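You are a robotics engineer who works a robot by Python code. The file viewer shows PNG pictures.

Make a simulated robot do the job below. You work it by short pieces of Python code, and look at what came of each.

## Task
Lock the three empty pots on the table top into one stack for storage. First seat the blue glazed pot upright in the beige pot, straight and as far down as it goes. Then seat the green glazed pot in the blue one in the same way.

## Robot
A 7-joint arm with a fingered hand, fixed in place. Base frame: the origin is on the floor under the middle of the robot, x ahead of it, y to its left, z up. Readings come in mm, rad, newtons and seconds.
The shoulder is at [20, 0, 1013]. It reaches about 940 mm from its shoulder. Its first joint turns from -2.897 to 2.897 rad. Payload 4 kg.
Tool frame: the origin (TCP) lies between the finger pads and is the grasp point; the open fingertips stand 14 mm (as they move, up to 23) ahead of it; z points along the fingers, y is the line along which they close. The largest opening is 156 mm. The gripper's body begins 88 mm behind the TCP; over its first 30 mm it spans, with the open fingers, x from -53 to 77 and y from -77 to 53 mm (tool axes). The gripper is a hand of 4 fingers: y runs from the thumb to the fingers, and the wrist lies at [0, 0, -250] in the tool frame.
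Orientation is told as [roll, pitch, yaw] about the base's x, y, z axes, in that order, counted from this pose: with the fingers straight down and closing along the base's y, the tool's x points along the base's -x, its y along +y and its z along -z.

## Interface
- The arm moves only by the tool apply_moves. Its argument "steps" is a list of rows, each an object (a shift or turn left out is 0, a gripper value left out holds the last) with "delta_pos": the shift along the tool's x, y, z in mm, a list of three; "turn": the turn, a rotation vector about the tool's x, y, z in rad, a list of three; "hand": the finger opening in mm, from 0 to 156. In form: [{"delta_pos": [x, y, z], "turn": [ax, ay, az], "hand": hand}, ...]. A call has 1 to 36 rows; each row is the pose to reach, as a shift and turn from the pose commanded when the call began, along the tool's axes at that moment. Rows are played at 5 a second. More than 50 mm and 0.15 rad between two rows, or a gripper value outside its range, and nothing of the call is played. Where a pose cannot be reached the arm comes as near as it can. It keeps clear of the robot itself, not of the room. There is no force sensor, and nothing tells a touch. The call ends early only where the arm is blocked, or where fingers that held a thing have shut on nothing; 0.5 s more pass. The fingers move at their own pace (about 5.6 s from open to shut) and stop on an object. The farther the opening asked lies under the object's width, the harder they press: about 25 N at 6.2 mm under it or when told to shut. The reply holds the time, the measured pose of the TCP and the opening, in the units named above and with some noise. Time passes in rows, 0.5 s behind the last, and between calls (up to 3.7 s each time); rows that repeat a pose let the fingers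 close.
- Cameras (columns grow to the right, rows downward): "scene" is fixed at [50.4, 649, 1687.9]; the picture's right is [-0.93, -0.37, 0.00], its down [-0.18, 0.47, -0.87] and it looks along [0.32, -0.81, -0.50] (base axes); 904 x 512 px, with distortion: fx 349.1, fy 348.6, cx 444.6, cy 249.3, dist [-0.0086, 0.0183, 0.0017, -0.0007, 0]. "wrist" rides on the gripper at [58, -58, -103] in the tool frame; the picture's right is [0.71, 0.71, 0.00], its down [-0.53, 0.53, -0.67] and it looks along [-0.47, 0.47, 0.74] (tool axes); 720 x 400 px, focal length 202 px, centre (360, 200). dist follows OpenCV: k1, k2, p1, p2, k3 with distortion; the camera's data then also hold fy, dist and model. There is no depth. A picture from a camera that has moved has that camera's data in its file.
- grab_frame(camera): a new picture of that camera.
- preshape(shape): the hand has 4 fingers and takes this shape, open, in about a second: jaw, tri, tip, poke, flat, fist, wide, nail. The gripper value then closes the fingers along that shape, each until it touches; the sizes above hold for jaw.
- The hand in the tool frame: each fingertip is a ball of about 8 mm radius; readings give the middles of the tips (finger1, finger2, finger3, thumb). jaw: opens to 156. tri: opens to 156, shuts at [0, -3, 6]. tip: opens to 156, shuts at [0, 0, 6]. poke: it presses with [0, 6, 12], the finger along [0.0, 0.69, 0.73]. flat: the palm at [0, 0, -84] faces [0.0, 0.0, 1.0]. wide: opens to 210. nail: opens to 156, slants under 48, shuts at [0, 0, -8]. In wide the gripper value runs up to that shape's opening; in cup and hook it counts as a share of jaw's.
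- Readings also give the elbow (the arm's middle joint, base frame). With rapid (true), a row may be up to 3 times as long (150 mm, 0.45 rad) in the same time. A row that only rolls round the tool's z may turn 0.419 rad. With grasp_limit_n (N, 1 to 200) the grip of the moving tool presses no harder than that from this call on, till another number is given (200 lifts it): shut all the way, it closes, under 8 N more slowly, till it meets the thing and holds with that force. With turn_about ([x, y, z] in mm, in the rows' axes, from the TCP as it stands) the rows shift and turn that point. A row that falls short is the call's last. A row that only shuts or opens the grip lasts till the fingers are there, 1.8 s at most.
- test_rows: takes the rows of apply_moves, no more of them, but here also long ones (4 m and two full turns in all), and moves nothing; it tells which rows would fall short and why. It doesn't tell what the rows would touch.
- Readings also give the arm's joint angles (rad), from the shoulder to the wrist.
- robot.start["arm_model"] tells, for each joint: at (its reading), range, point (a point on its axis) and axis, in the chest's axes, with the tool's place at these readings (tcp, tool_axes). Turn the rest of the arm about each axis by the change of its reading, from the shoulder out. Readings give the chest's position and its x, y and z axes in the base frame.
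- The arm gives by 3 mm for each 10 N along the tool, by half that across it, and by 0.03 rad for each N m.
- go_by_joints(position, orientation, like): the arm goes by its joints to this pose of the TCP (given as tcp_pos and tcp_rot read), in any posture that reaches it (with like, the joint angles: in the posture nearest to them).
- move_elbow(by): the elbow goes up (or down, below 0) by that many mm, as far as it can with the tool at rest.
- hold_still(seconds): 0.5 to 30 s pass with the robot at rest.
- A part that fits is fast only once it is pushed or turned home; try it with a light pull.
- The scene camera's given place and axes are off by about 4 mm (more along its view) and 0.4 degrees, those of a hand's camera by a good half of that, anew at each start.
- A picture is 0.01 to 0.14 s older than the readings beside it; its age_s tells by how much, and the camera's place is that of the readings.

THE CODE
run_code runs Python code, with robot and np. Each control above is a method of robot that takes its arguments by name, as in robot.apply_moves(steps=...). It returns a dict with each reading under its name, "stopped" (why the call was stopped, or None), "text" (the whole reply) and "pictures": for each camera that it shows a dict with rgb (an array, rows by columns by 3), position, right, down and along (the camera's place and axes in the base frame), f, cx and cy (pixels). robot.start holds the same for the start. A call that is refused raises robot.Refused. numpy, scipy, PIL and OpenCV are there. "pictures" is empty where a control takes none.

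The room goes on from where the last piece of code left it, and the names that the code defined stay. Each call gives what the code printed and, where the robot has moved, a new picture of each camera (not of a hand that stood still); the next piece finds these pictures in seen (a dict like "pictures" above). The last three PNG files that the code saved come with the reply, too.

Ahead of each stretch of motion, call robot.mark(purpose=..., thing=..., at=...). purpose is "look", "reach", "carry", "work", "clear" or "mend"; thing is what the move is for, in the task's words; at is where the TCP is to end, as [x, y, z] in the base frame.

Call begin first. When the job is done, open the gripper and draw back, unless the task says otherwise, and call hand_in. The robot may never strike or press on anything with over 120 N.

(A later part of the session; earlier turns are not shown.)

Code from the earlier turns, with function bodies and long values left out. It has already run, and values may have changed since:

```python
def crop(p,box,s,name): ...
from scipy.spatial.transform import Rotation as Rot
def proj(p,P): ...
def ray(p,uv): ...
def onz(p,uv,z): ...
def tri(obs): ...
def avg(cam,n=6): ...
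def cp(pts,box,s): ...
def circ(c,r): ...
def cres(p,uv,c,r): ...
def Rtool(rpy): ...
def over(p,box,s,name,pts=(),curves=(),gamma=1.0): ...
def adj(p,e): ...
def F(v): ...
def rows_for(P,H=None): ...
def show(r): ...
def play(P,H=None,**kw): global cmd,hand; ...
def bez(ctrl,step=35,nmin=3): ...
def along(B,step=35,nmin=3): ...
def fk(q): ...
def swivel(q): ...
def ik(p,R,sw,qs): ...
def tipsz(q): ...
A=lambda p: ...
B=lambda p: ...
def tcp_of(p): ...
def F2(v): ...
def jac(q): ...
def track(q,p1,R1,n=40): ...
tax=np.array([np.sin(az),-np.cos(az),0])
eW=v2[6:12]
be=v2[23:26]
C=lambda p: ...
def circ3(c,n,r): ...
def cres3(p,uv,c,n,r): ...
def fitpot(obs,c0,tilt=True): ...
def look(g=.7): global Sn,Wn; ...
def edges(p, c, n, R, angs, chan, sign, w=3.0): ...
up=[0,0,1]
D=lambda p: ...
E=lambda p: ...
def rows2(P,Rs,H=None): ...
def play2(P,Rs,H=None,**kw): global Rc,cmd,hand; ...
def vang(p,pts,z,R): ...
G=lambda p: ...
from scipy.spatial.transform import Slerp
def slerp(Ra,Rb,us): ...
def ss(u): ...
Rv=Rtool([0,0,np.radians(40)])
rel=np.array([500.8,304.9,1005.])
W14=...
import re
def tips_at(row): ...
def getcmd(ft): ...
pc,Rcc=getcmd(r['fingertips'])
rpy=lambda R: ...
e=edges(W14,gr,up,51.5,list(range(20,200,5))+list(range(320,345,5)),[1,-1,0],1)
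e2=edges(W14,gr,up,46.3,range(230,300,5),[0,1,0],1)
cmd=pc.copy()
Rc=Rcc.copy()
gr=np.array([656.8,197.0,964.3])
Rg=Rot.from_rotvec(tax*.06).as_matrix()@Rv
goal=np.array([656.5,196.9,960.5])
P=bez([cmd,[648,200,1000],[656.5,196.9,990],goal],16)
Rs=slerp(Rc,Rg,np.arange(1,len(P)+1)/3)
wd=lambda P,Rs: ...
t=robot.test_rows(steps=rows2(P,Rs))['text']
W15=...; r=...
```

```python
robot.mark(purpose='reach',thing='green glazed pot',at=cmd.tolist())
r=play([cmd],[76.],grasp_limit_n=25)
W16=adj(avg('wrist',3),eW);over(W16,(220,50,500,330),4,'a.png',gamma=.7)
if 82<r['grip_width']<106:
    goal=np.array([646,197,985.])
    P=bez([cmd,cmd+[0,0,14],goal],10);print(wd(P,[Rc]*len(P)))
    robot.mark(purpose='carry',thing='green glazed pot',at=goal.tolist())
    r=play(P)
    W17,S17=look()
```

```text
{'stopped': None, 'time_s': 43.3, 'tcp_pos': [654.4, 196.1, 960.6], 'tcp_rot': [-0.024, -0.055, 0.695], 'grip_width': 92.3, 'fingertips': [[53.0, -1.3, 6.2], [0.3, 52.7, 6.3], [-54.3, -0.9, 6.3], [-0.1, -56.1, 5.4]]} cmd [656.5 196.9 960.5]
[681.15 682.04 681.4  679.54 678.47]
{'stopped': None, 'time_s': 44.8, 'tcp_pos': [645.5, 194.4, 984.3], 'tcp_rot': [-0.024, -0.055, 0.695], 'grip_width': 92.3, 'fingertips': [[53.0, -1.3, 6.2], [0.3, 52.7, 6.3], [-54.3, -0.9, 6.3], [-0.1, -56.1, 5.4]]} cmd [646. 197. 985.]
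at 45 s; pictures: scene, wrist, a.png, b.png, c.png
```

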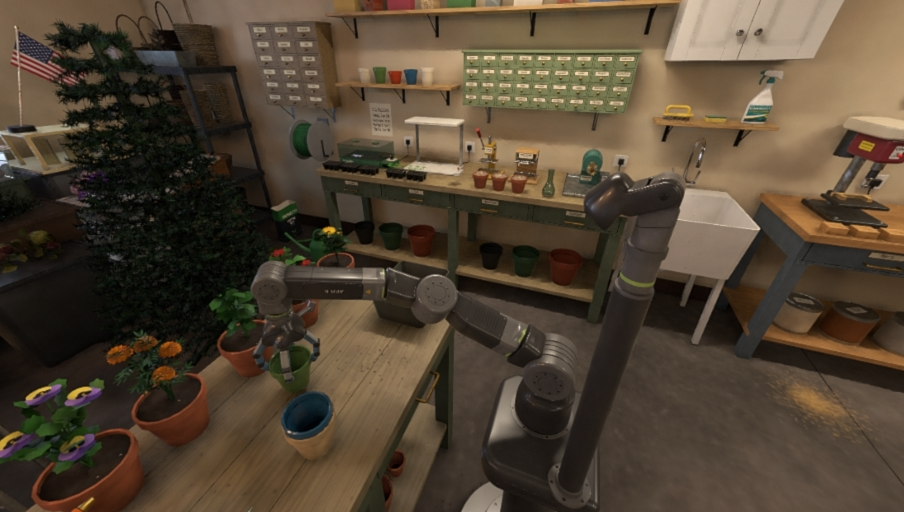

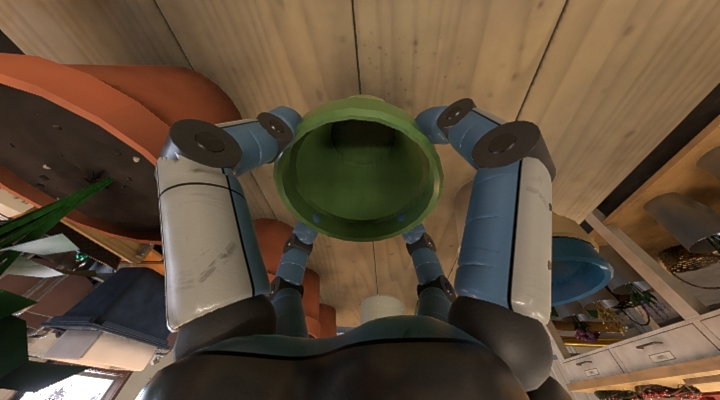

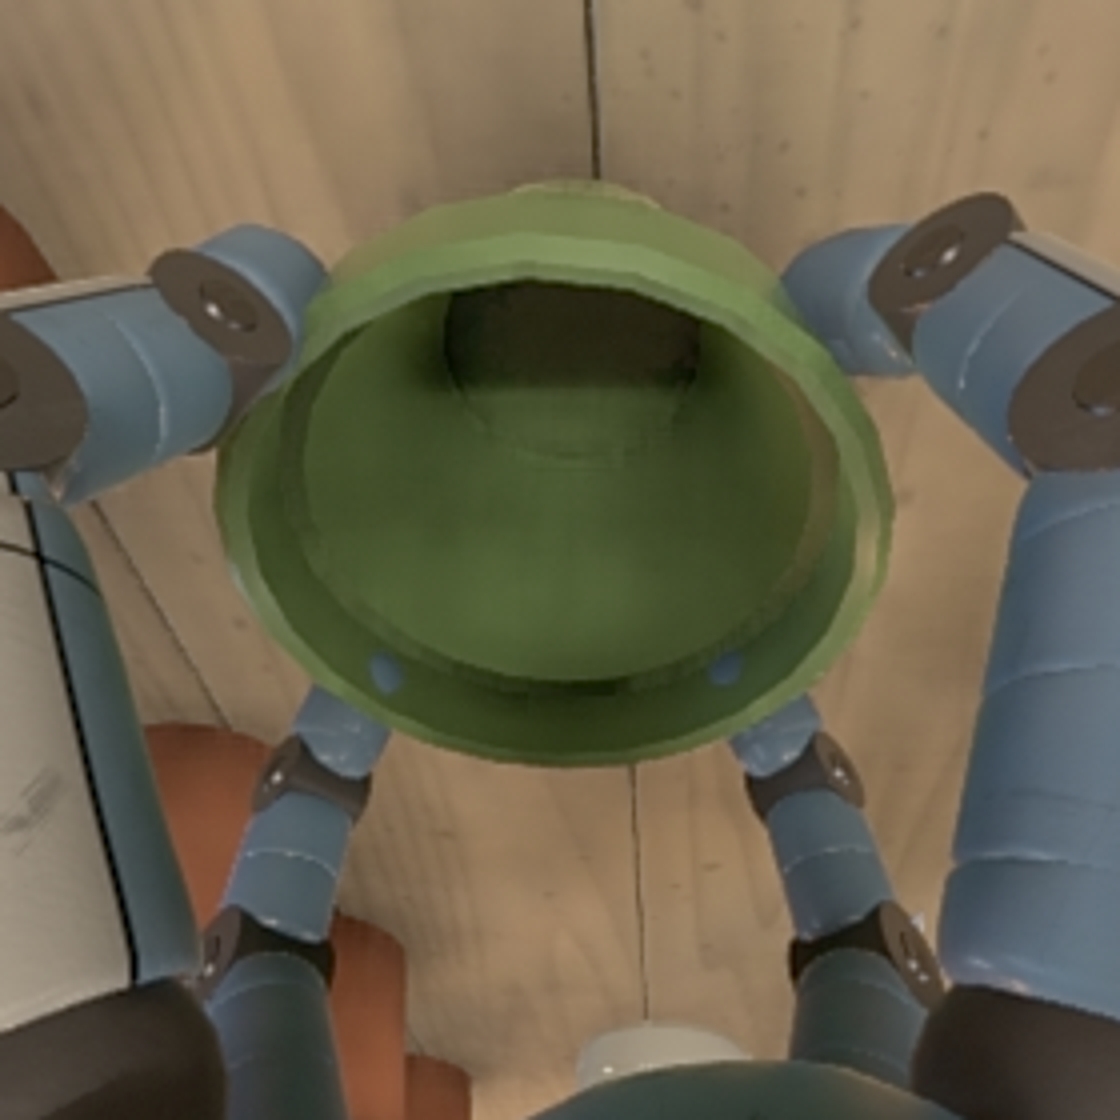

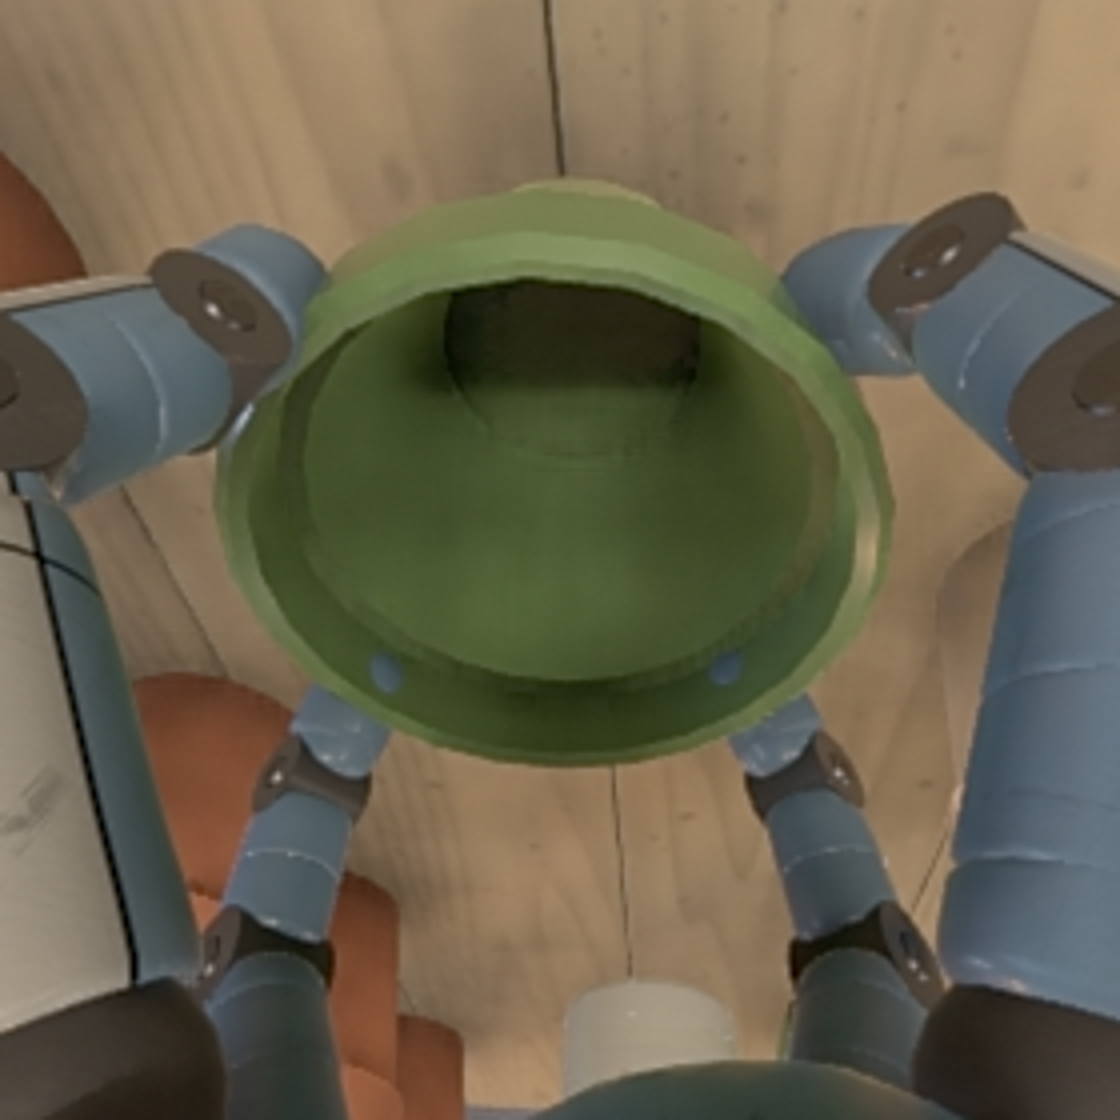

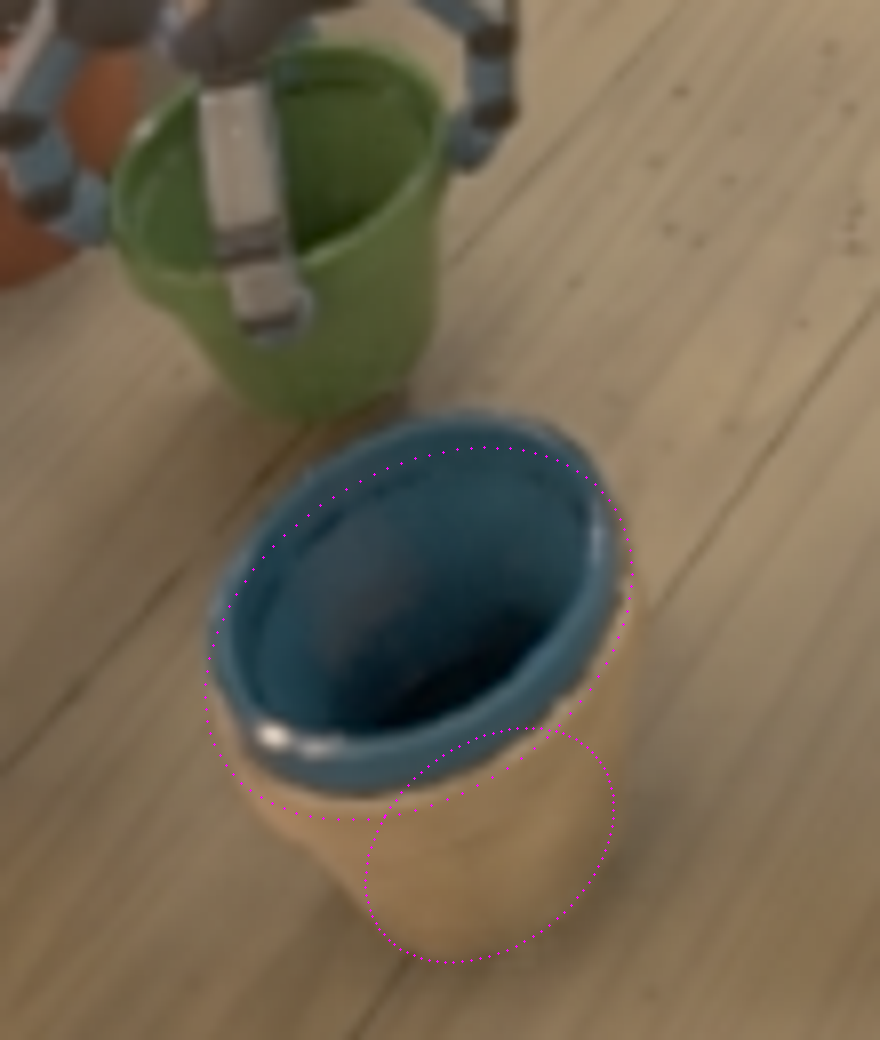

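```python
goal=np.array([500.3,307.,1093.])
P=bez([cmd,[610,195,1065],[560,205,1135],[500.3,307,1140],goal],30)
print(np.c_[P,wd(P,[Rc]*len(P)),np.linalg.norm(P[:,:2]-be[:2],axis=1),P[:,2]-85-1000])
t=robot.test_rows(steps=rows_for(P))['text'];print(t)
dd=np.linalg.norm(P[:,:2]-be[:2],axis=1);cl=P[:,2]-85-1000
if t.startswith('every') and wd(P,[Rc]*len(P)).max()<686 and cl[(dd<105)&(dd>12)].min()>14:
    robot.mark(purpose='carry',thing='green glazed pot',at=goal.tolist())
    r=play(P);print(r['text'])
    W18,S18=look()
```

```text
[[ 644.38  196.92  988.57  678.16  179.73  -96.43]
 [ 639.71  196.81  998.51  677.32  176.1   -86.49]
 [ 632.15  197.1  1013.58  676.09  170.05  -71.42]
 [ 621.74  198.53 1032.41  674.6   161.22  -52.59]
 [ 608.51  202.21 1053.41  672.97  149.02  -31.59]
 [ 592.68  209.37 1074.63  671.26  132.79  -10.37]
 [ 574.88  220.87 1093.81  669.47  112.32    8.81]
 [ 556.29  236.6  1108.75  667.53   88.33   23.75]
 [ 538.39  255.22 1117.87  665.28   62.67   32.87]
 [ 522.61  274.47 1120.45  662.42   37.84   35.45]
 [ 510.25  291.56 1116.43  658.45   16.78   31.43]
 [ 502.78  302.95 1106.83  653.05    3.17   21.83]
 [ 500.46  306.72 1096.9   647.97    1.31   11.9 ]
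 [ 500.3   307.   1093.    645.98    1.62    8.  ]]
every row is in reach
fingertips at the last pose, as now bent (base frame): [[461.0, 272.0, 1084.0], [467.0, 347.0, 1086.0], [543.0, 341.0, 1090.0], [537.0, 264.0, 1089.0]]
{'stopped': None, 'time_s': 47.9, 'tcp_pos': [501.1, 306.5, 1092.3], 'tcp_rot': [-0.024, -0.055, 0.695], 'grip_width': 92.4, 'fingertips': [[53.0, -1.3, 6.2], [0.3, 52.7, 6.3], [-54.3, -0.9, 6.3], [-0.3, -54.5, 6.4]]} cmd [ 500.3  307.  1093. ]
time_s: 47.9
tcp_pos: [501.1, 306.5, 1092.3]
tcp_rot: [-0.024, -0.055, 0.695]
grip_width: 92.4
shape: jaw
fingertips: [[53.0, -1.3, 6.2], [0.3, 52.7, 6.3], [-54.3, -0.9, 6.3], [-0.3, -54.5, 6.4]]
joint angles: [0.005, 0.81, 1.307, 0.965, 2.3, -1.765, 1.82]
elbow: [262.3, 36.6, 1228.8]
joints allow a turn about the tool's z of: [1.222, -4.887]
chest position: [-0.3, 1.2, 1014.1]
chest axes: [[1.0, 0.0, 0.0], [0.0, 1.0, 0.0], [0.0, 0.0, 1.0]]
at 48 s; pictures: scene, wrist, b.png, c.png
```

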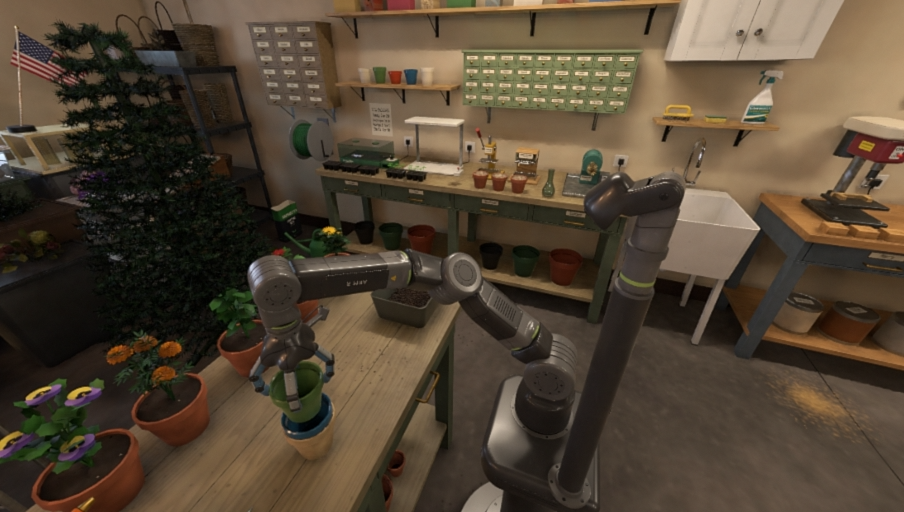

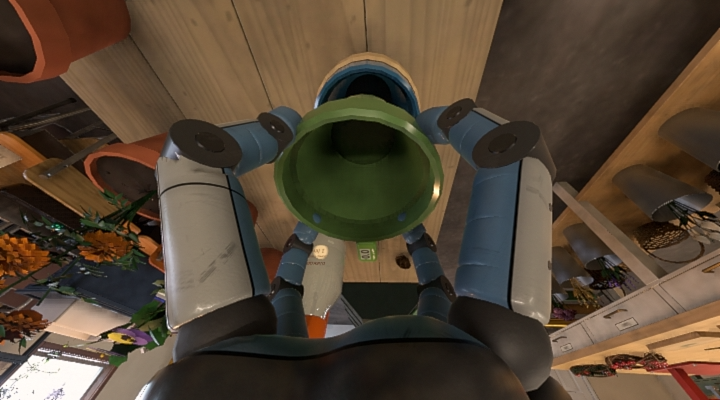

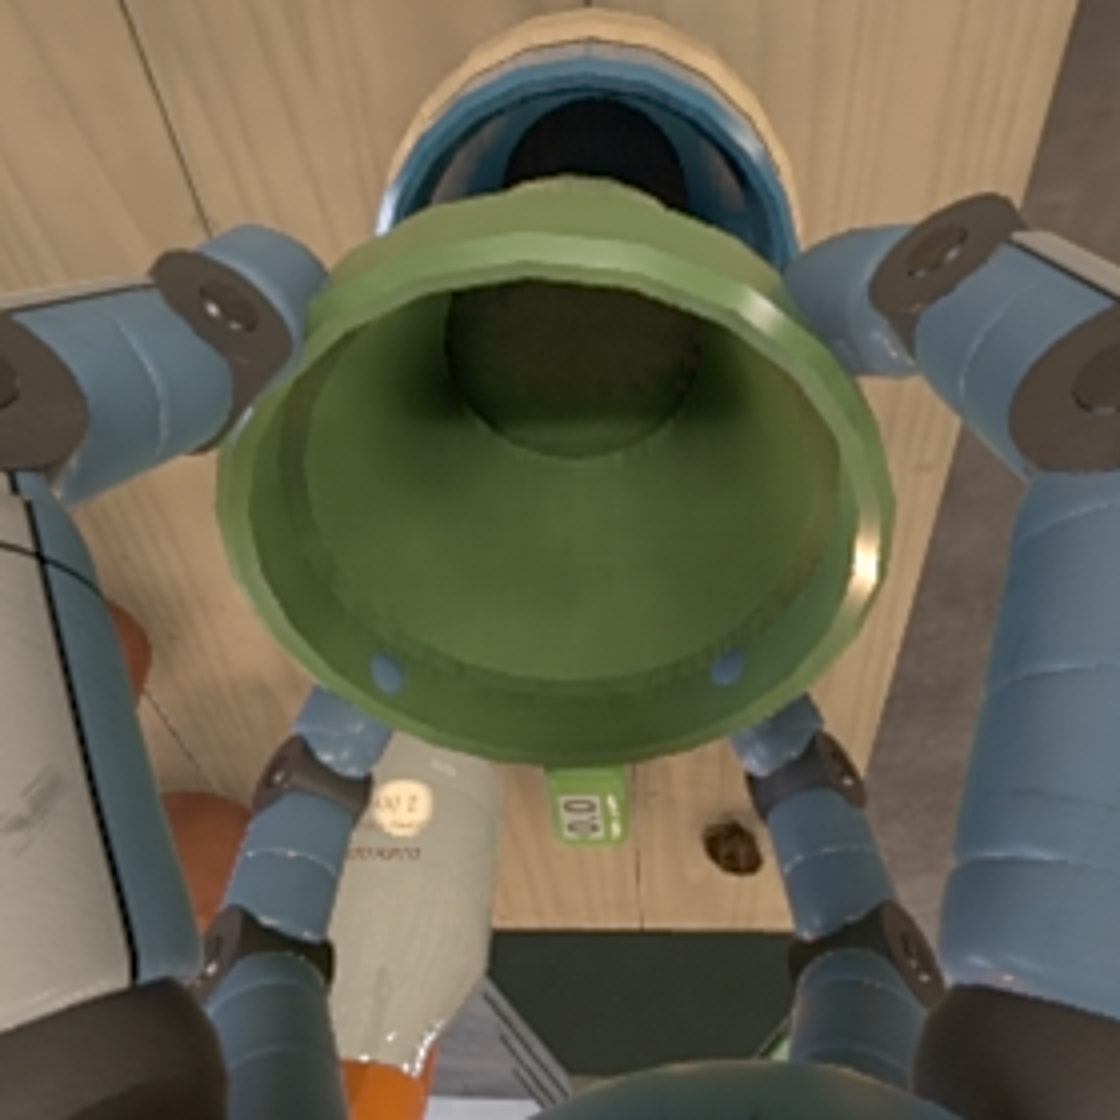

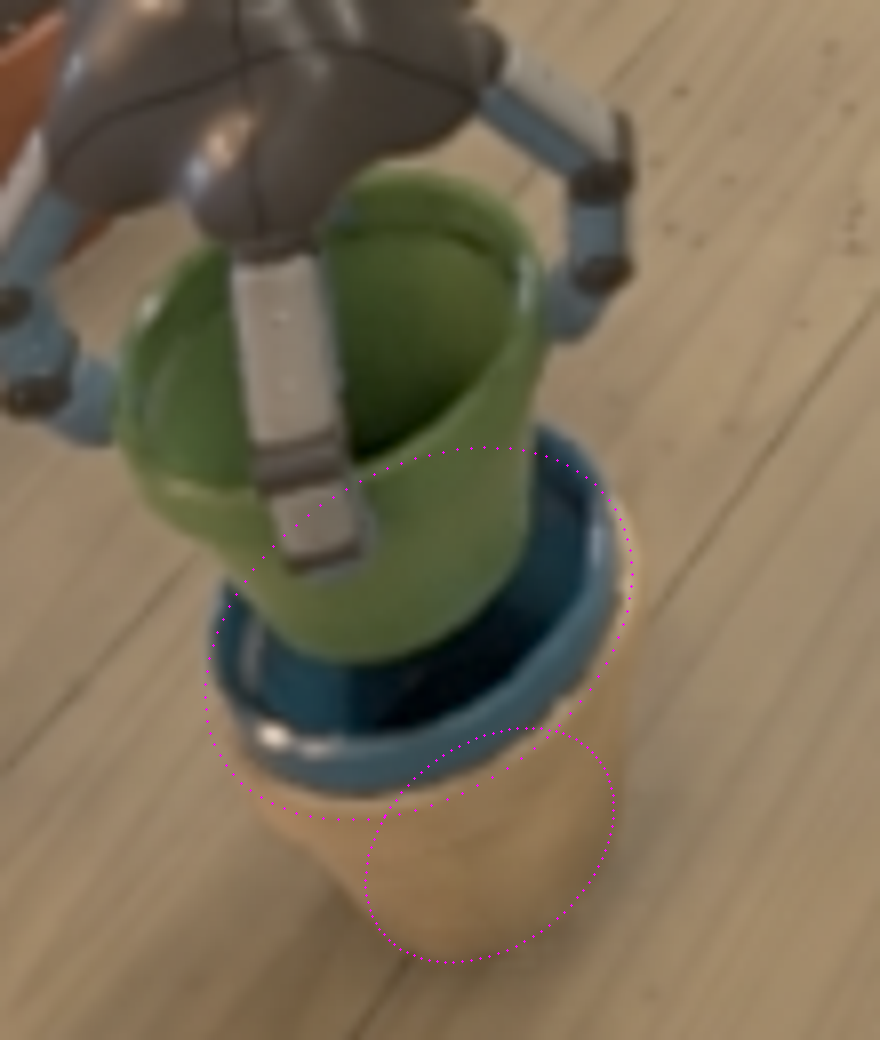

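```python
def greenfit(p,c,n=(0,0,1),yawd=40):
    u=np.r_[c,0,0]
    for it in range(2):
        n=np.array([u[3],u[4],1.])
        ang=[a+yawd for a in list(range(15,34,3))+list(range(57,78,3))+list(range(108,150,4))+list(range(305,342,4))]
        e=edges(p,u[:3],n,51.8,ang,[1,-1,0],1,3.5-1.5*it)
        e2=edges(p,u[:3],n,46.5,[a+yawd for a in range(175,275,5)],[0,1,0],1,3.5-1.5*it)
        e3=edges(p,u[:3]-75.4*n,n,28.5,[a+yawd for a in list(range(130,185,8))+list(range(275,330,8))],[0,1,0],1,3-it)
        u=fitpot([(p,e,0,51.8),(p,e2,0,46.5),(p,e3,-75.4,28.5)],u[:3])
    fitpot([(p,e,0,51.8),(p,e2,0,46.5)],u[:3])
    return u,np.r_[e,e2,e3]
u15,p15=greenfit(W15,gr);print()
u18,p18=greenfit(W18,[503.5,306,1096]);print()
over(W15,(260,80,460,250),5,'a.png',pts=p15,gamma=.6)
eb_=edges(W18,[500.5,305,1000],up,46.5,range(205,330,6),[0,.5,.5],1,2.5)
eo_=C([(385,200),(405,140),(450,75),(520,25),(595,8),(660,22),(725,65),(775,135),(802,215)])
fitpot([(W18,eb_,0,46.5)],[500.5,305,1000],False);fitpot([(W18,eo_,-17,54)],be,False)
over(W18,(260,45,460,250),5,'b.png',pts=np.r_[p18,eb_],gamma=.6)
n=np.array([u18[3],u18[4],1.])
over(S18,(255,340,365,470),8,'c.png',gamma=.7,curves=[proj(S18,circ3(u18[:3],n,51.8)),proj(S18,circ3(u18[:3]-87.7*n,n,31)),proj(S18,circ([500.5,305,1000],51.8))])
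```

```text
rim [657.08 196.3  963.66] tilt deg [-0.26 -0.24] rms 0.75
rim [657.08 196.2  963.8 ] tilt deg [-0.17 -0.05] rms 0.59
rim [657.06 195.86 964.24] tilt deg [-0.1   0.62] rms 0.31

rim [ 503.73  306.75 1098.09] tilt deg [ 0.07 -0.03] rms 0.78
rim [ 503.65  306.74 1098.23] tilt deg [-0.12 -0.12] rms 0.59
rim [ 503.66  306.62 1098.39] tilt deg [0.04 0.12] rms 0.42

rim [501.62 306.23 996.69] tilt deg [-0. -0.] rms 0.6
rim [500.9  303.63 993.58] tilt deg [ 0. -0.] rms 0.64
at 48 s; pictures: a.png, b.png, c.png
```

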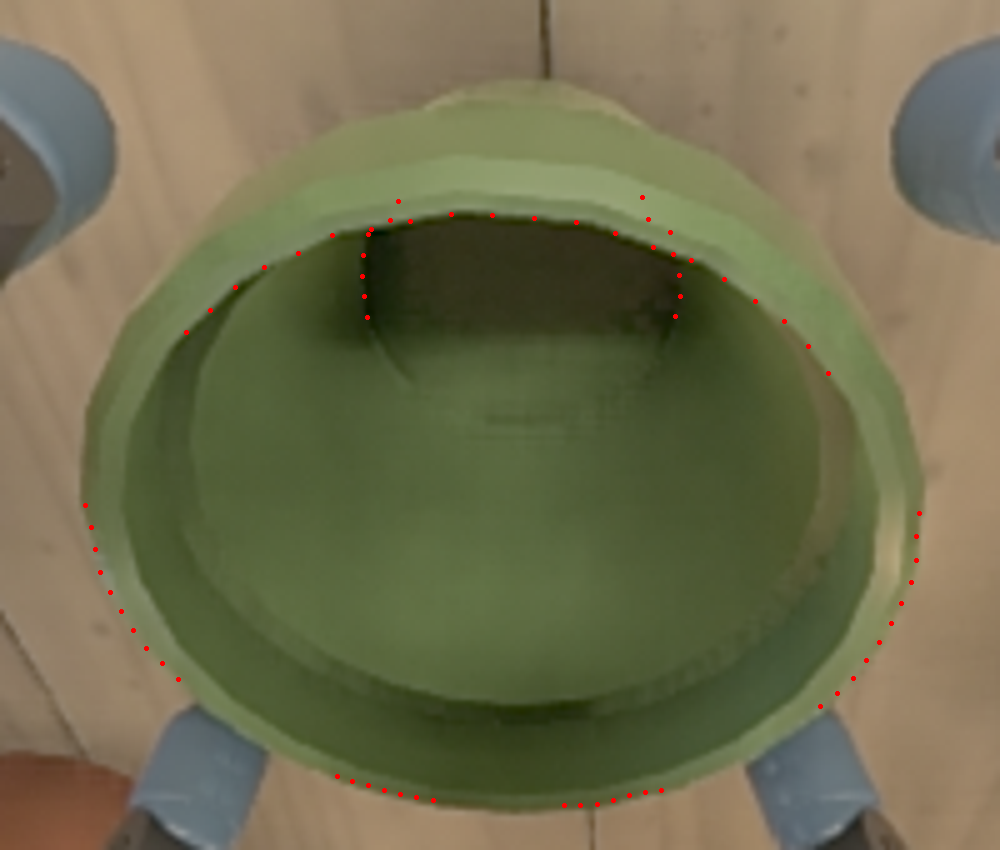

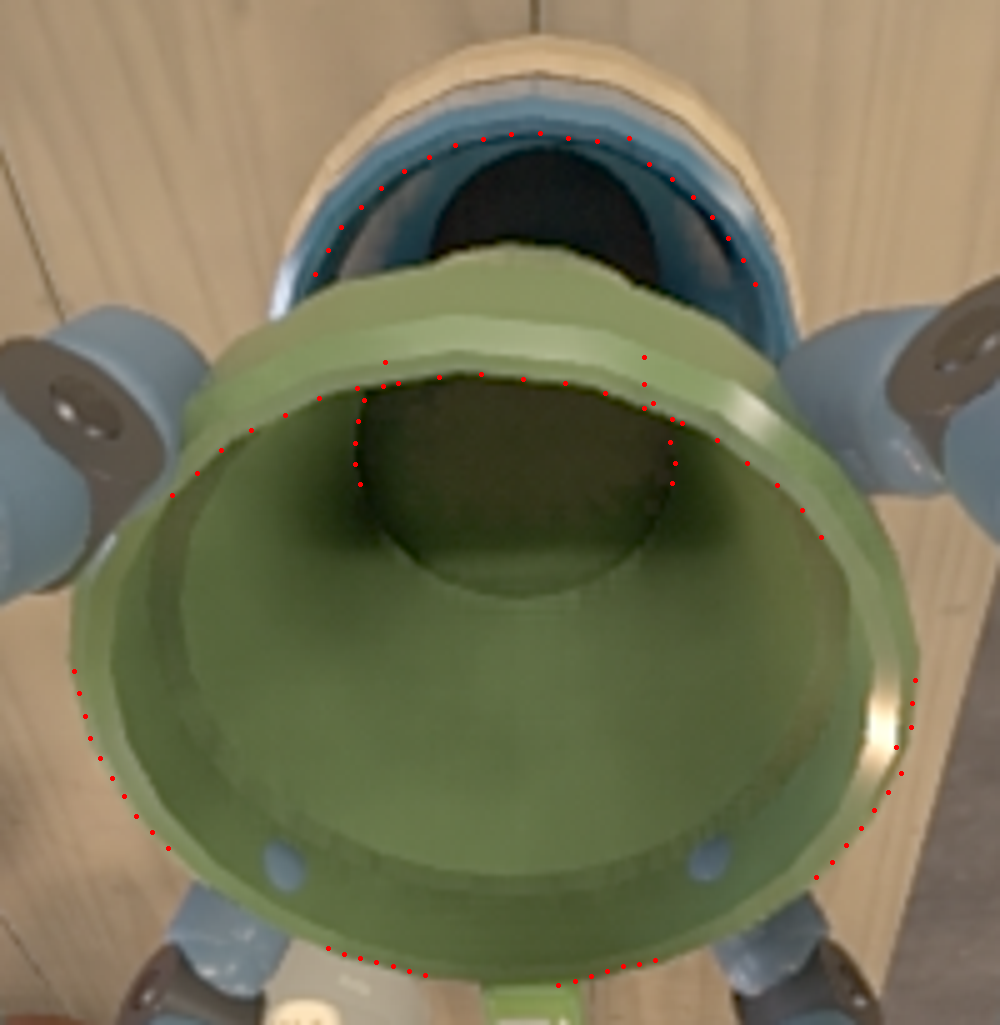

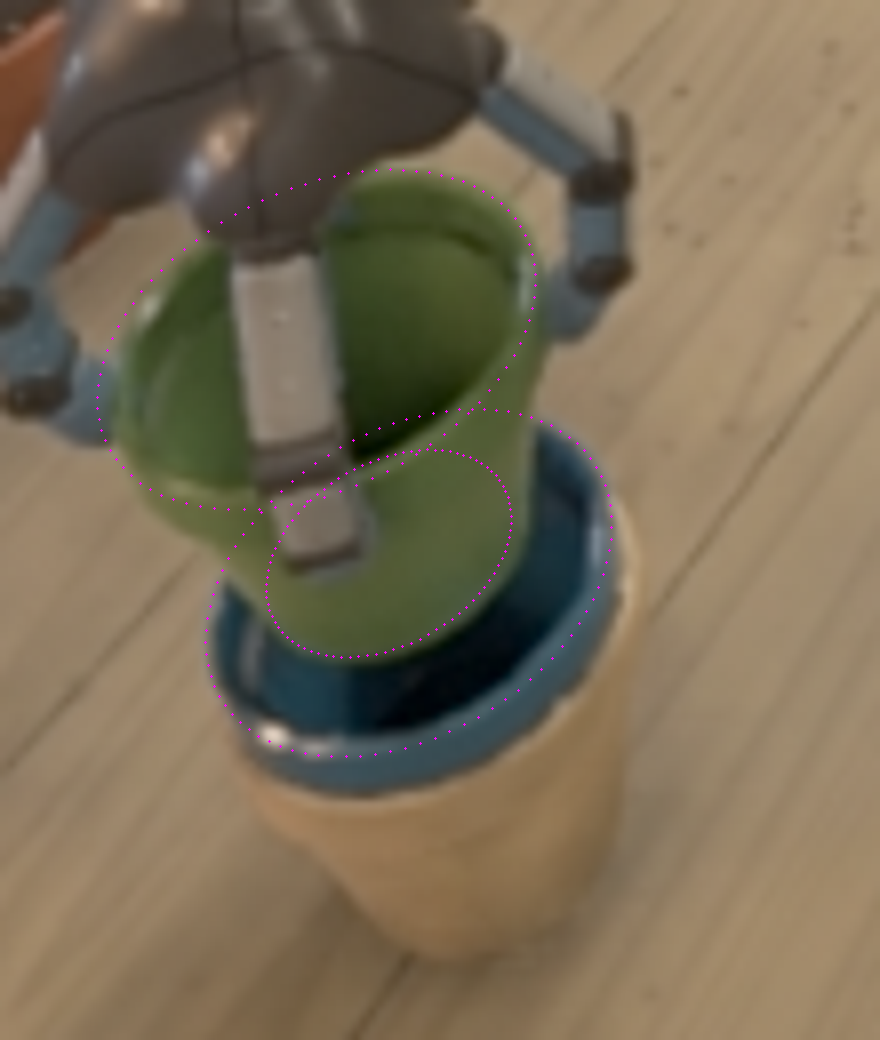

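```python
goal=np.array([498.8,306.1,1026.])
robot.mark(purpose='carry',thing='green glazed pot',at=goal.tolist())
r=play(bez([cmd,[498.8,306.1,1080],goal],15))
W19,S19=look()
```

```text
{'stopped': None, 'time_s': 49.6, 'tcp_pos': [498.6, 306.1, 1032.3], 'tcp_rot': [-0.025, -0.06, 0.694], 'grip_width': 92.0, 'fingertips': [[53.0, -1.3, 6.2], [0.3, 52.7, 6.3], [-54.3, -0.9, 6.3], [-0.3, -54.5, 6.4]]} cmd [ 498.8  306.1 1026. ]
at 50 s; pictures: scene, wrist, b.png, c.png
```

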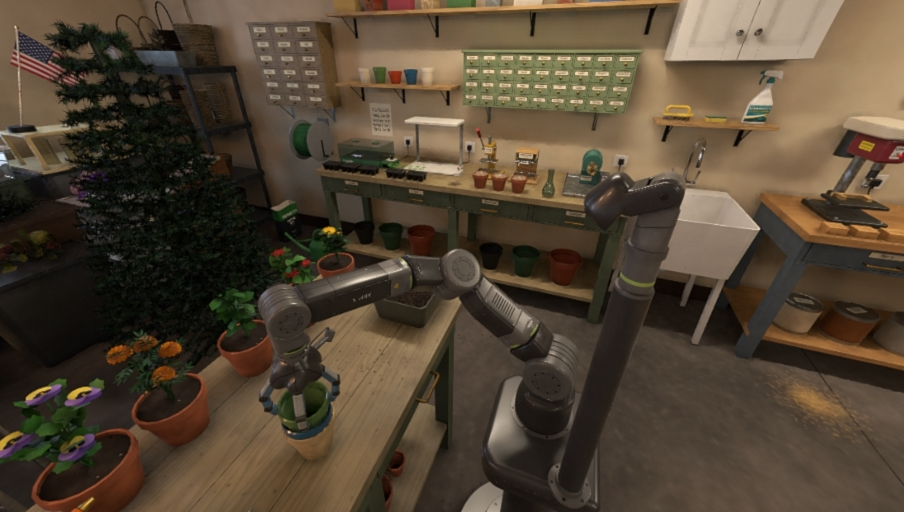

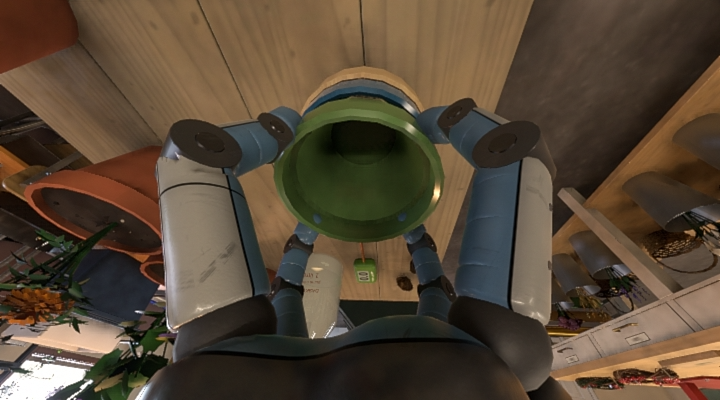

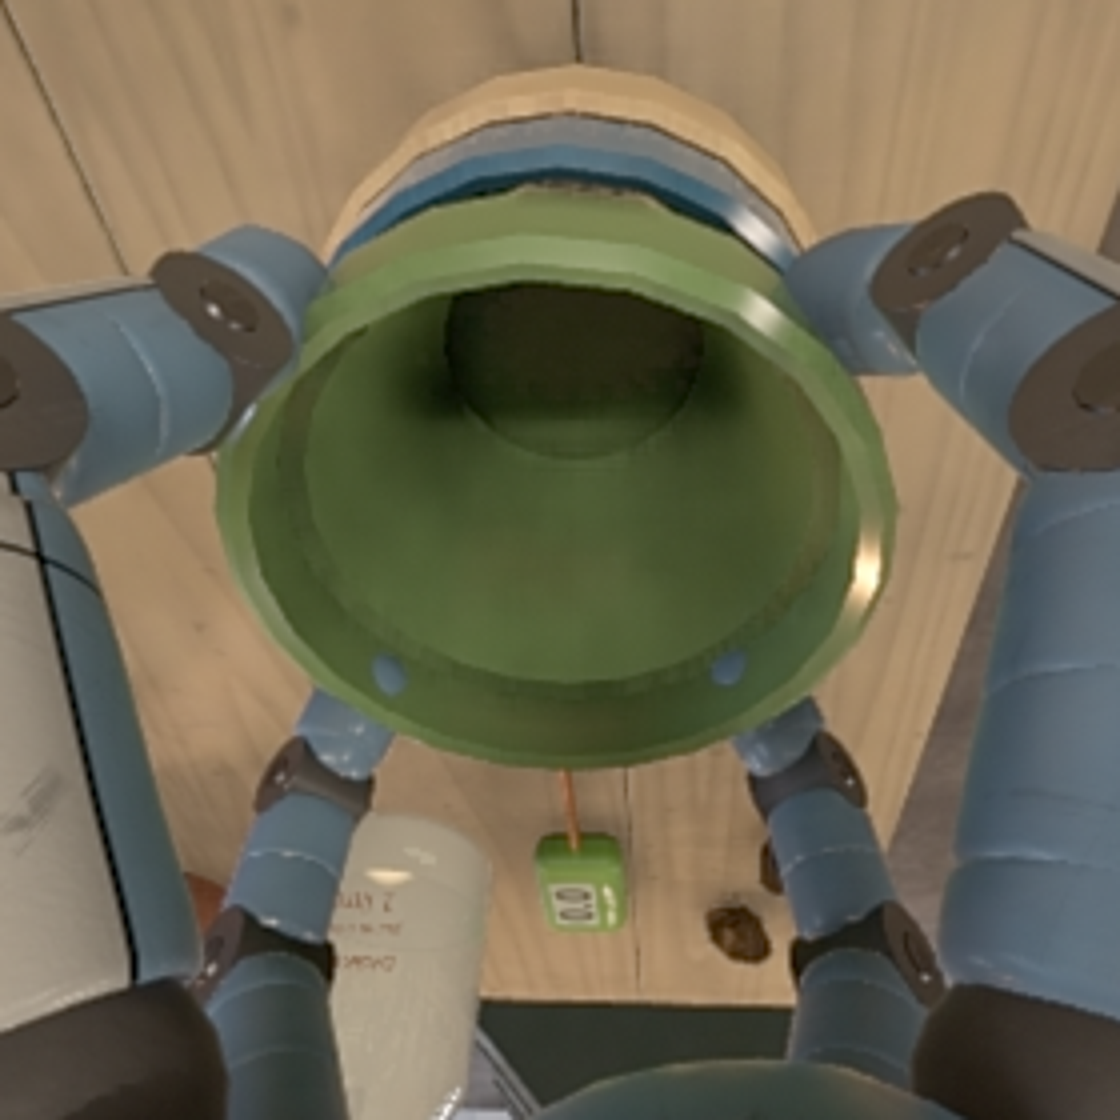

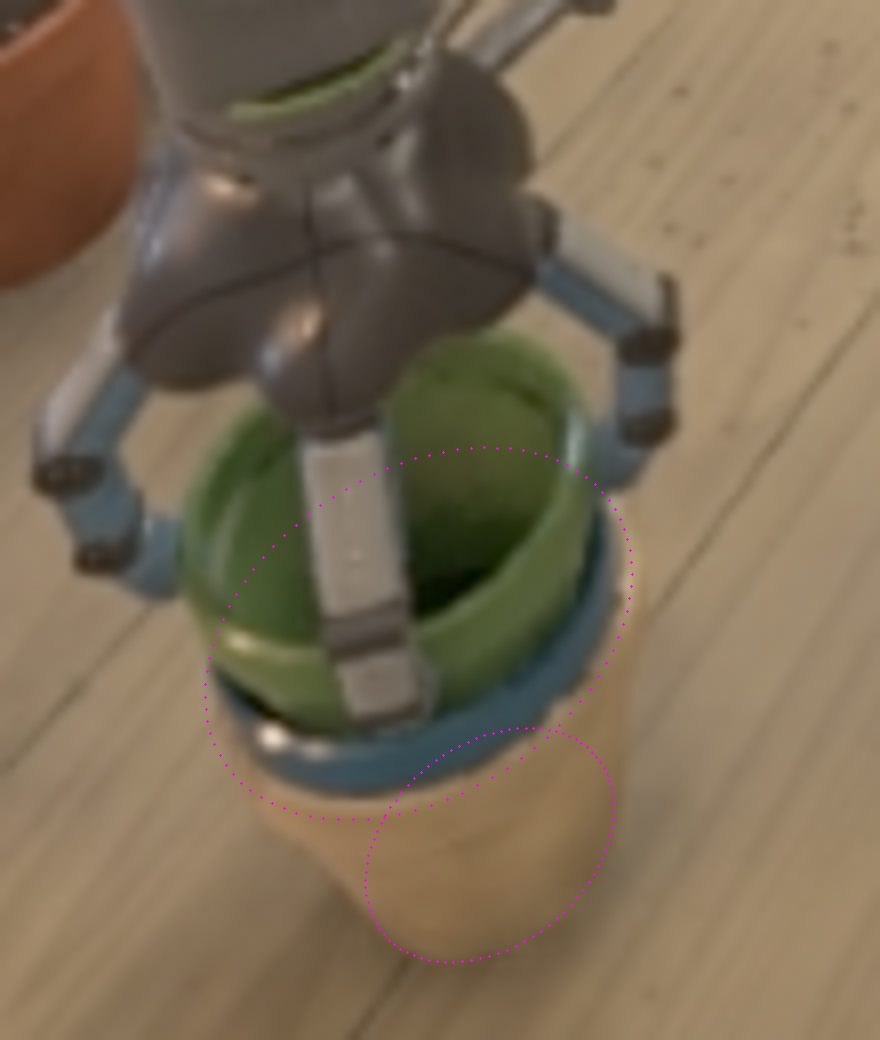

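```python
goal=np.array([498.8,306.1,1011.])
robot.mark(purpose='work',thing='green glazed pot',at=goal.tolist())
r=play([[498.8,306.1,z] for z in(1022,1017,1013,1011)])
W20,S20=look()
u20,_=greenfit(W20,[501.5,306,1036]);u19,_=greenfit(W19,[501.5,306,1038])
```

```text
{'stopped': None, 'time_s': 50.9, 'tcp_pos': [498.0, 307.0, 1030.6], 'tcp_rot': [-0.03, -0.063, 0.696], 'grip_width': 92.3, 'fingertips': [[53.5, -2.5, 4.5], [0.5, 49.9, 4.8], [-53.9, -2.2, 6.1], [0.3, -57.9, 5.8]]} cmd [ 498.8  306.1 1011. ]
rim [ 502.26  305.22 1037.59] tilt deg [ 0.21 -0.15] rms 0.82
rim [ 502.19  305.06 1037.84] tilt deg [0.01 0.31] rms 0.59
rim [ 502.15  305.1  1037.76] tilt deg [-0.23  0.3 ] rms 0.33
rim [ 501.8   305.2  1036.36] tilt deg [-0.27 -0.65] rms 0.96
rim [ 501.69  304.92 1036.79] tilt deg [-0.34 -0.03] rms 0.64
rim [ 501.67  304.77 1036.98] tilt deg [-0.3   0.29] rms 0.48
at 51 s; pictures: scene, wrist, b.png, c.png
```

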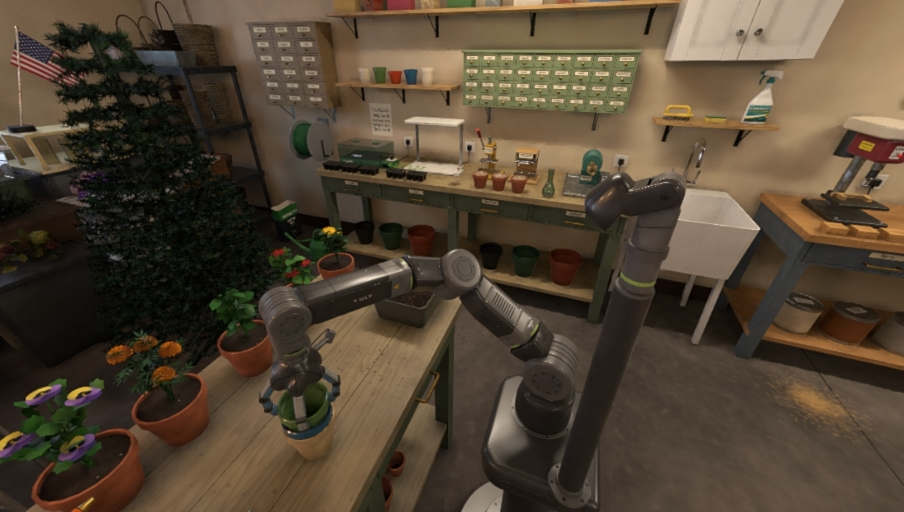

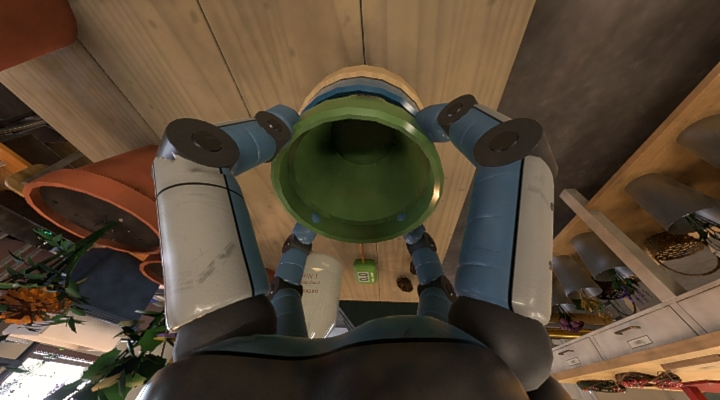

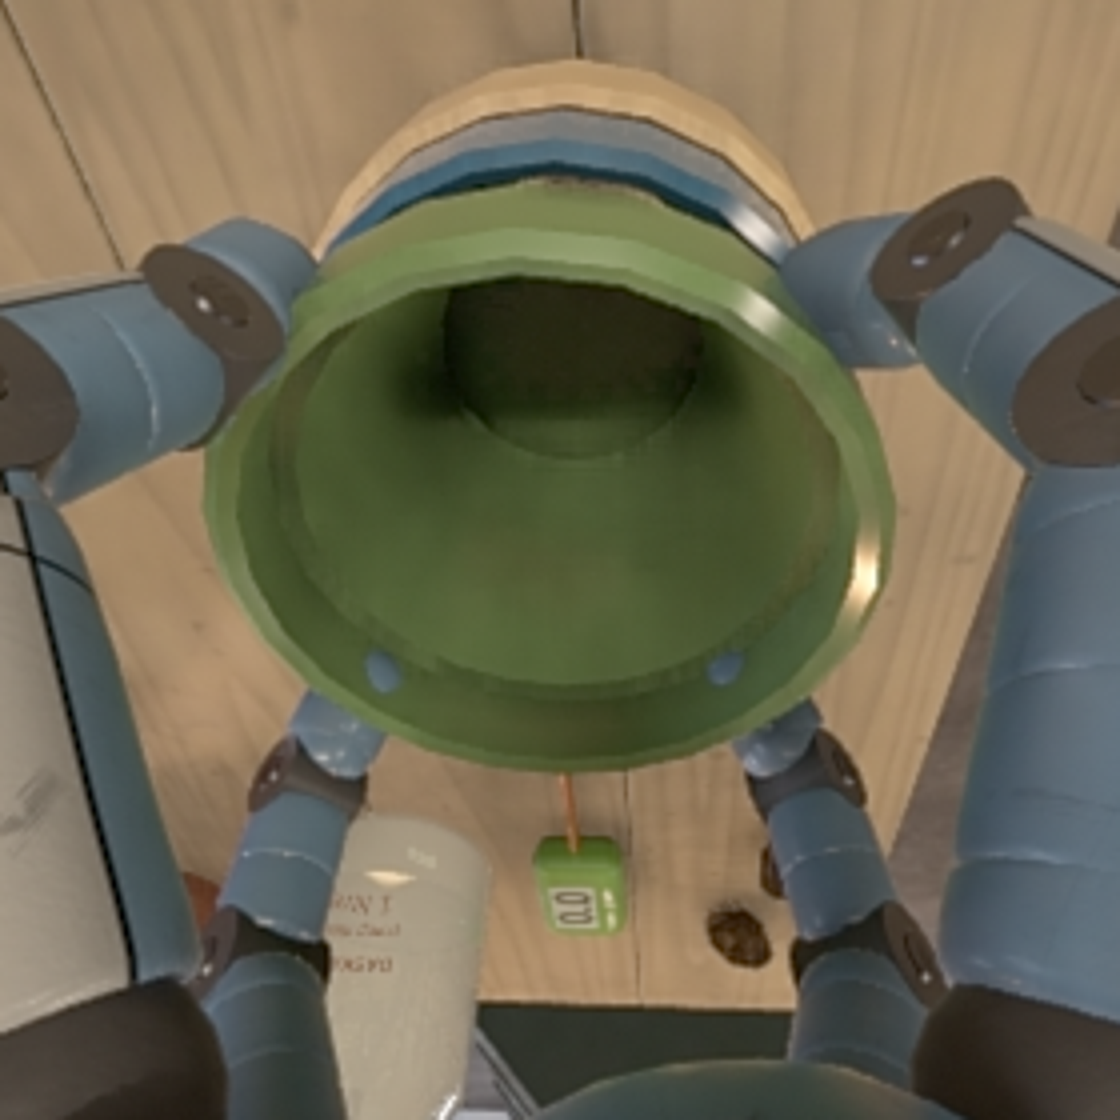

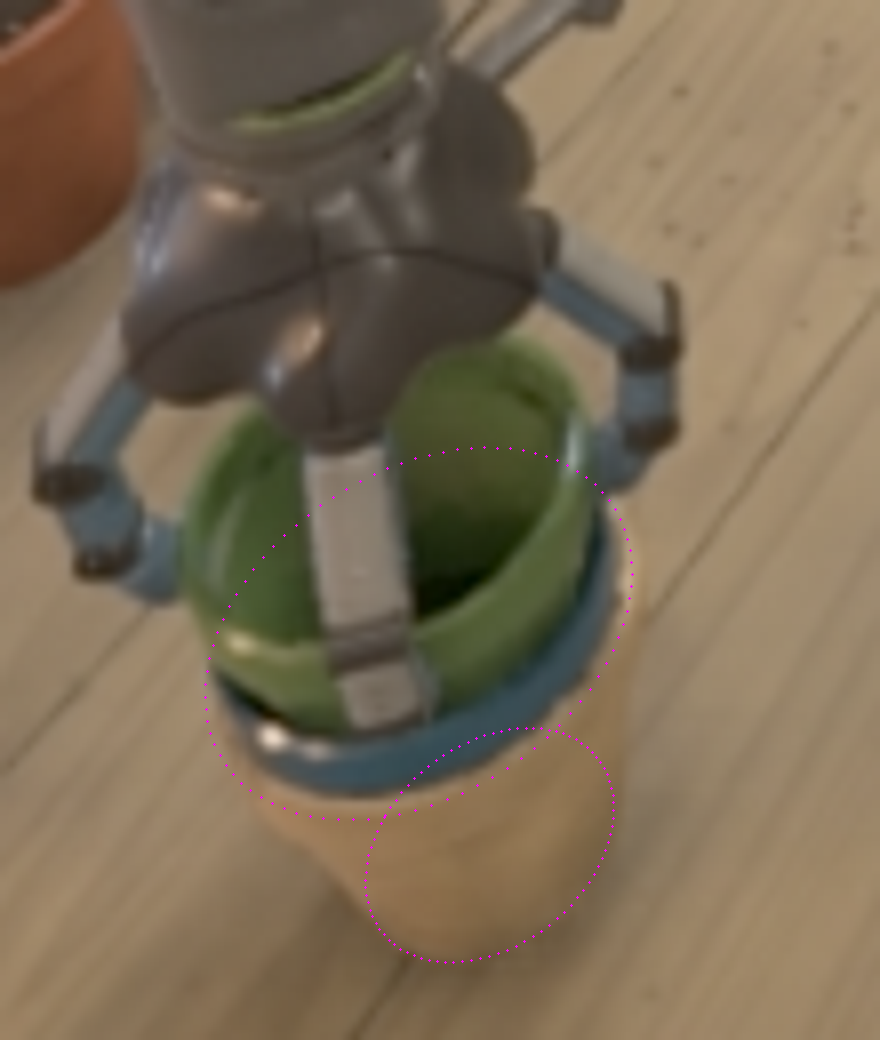

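```python
goal=np.array([498.8,306.1,1041.])
robot.mark(purpose='work',thing='green glazed pot',at=goal.tolist())
r=play([[498.8,306.1,z] for z in(1016,1024,1032,1037,1041)])
W21,S21=look()
```

```text
{'stopped': None, 'time_s': 52.3, 'tcp_pos': [498.8, 306.3, 1039.9], 'tcp_rot': [-0.025, -0.056, 0.695], 'grip_width': 92.4, 'fingertips': [[53.3, -2.0, 6.0], [-0.1, 50.4, 5.1], [-53.9, -2.2, 6.1], [0.3, -57.9, 5.8]]} cmd [ 498.8  306.1 1041. ]
at 52 s; pictures: scene, wrist, b.png, c.png
```

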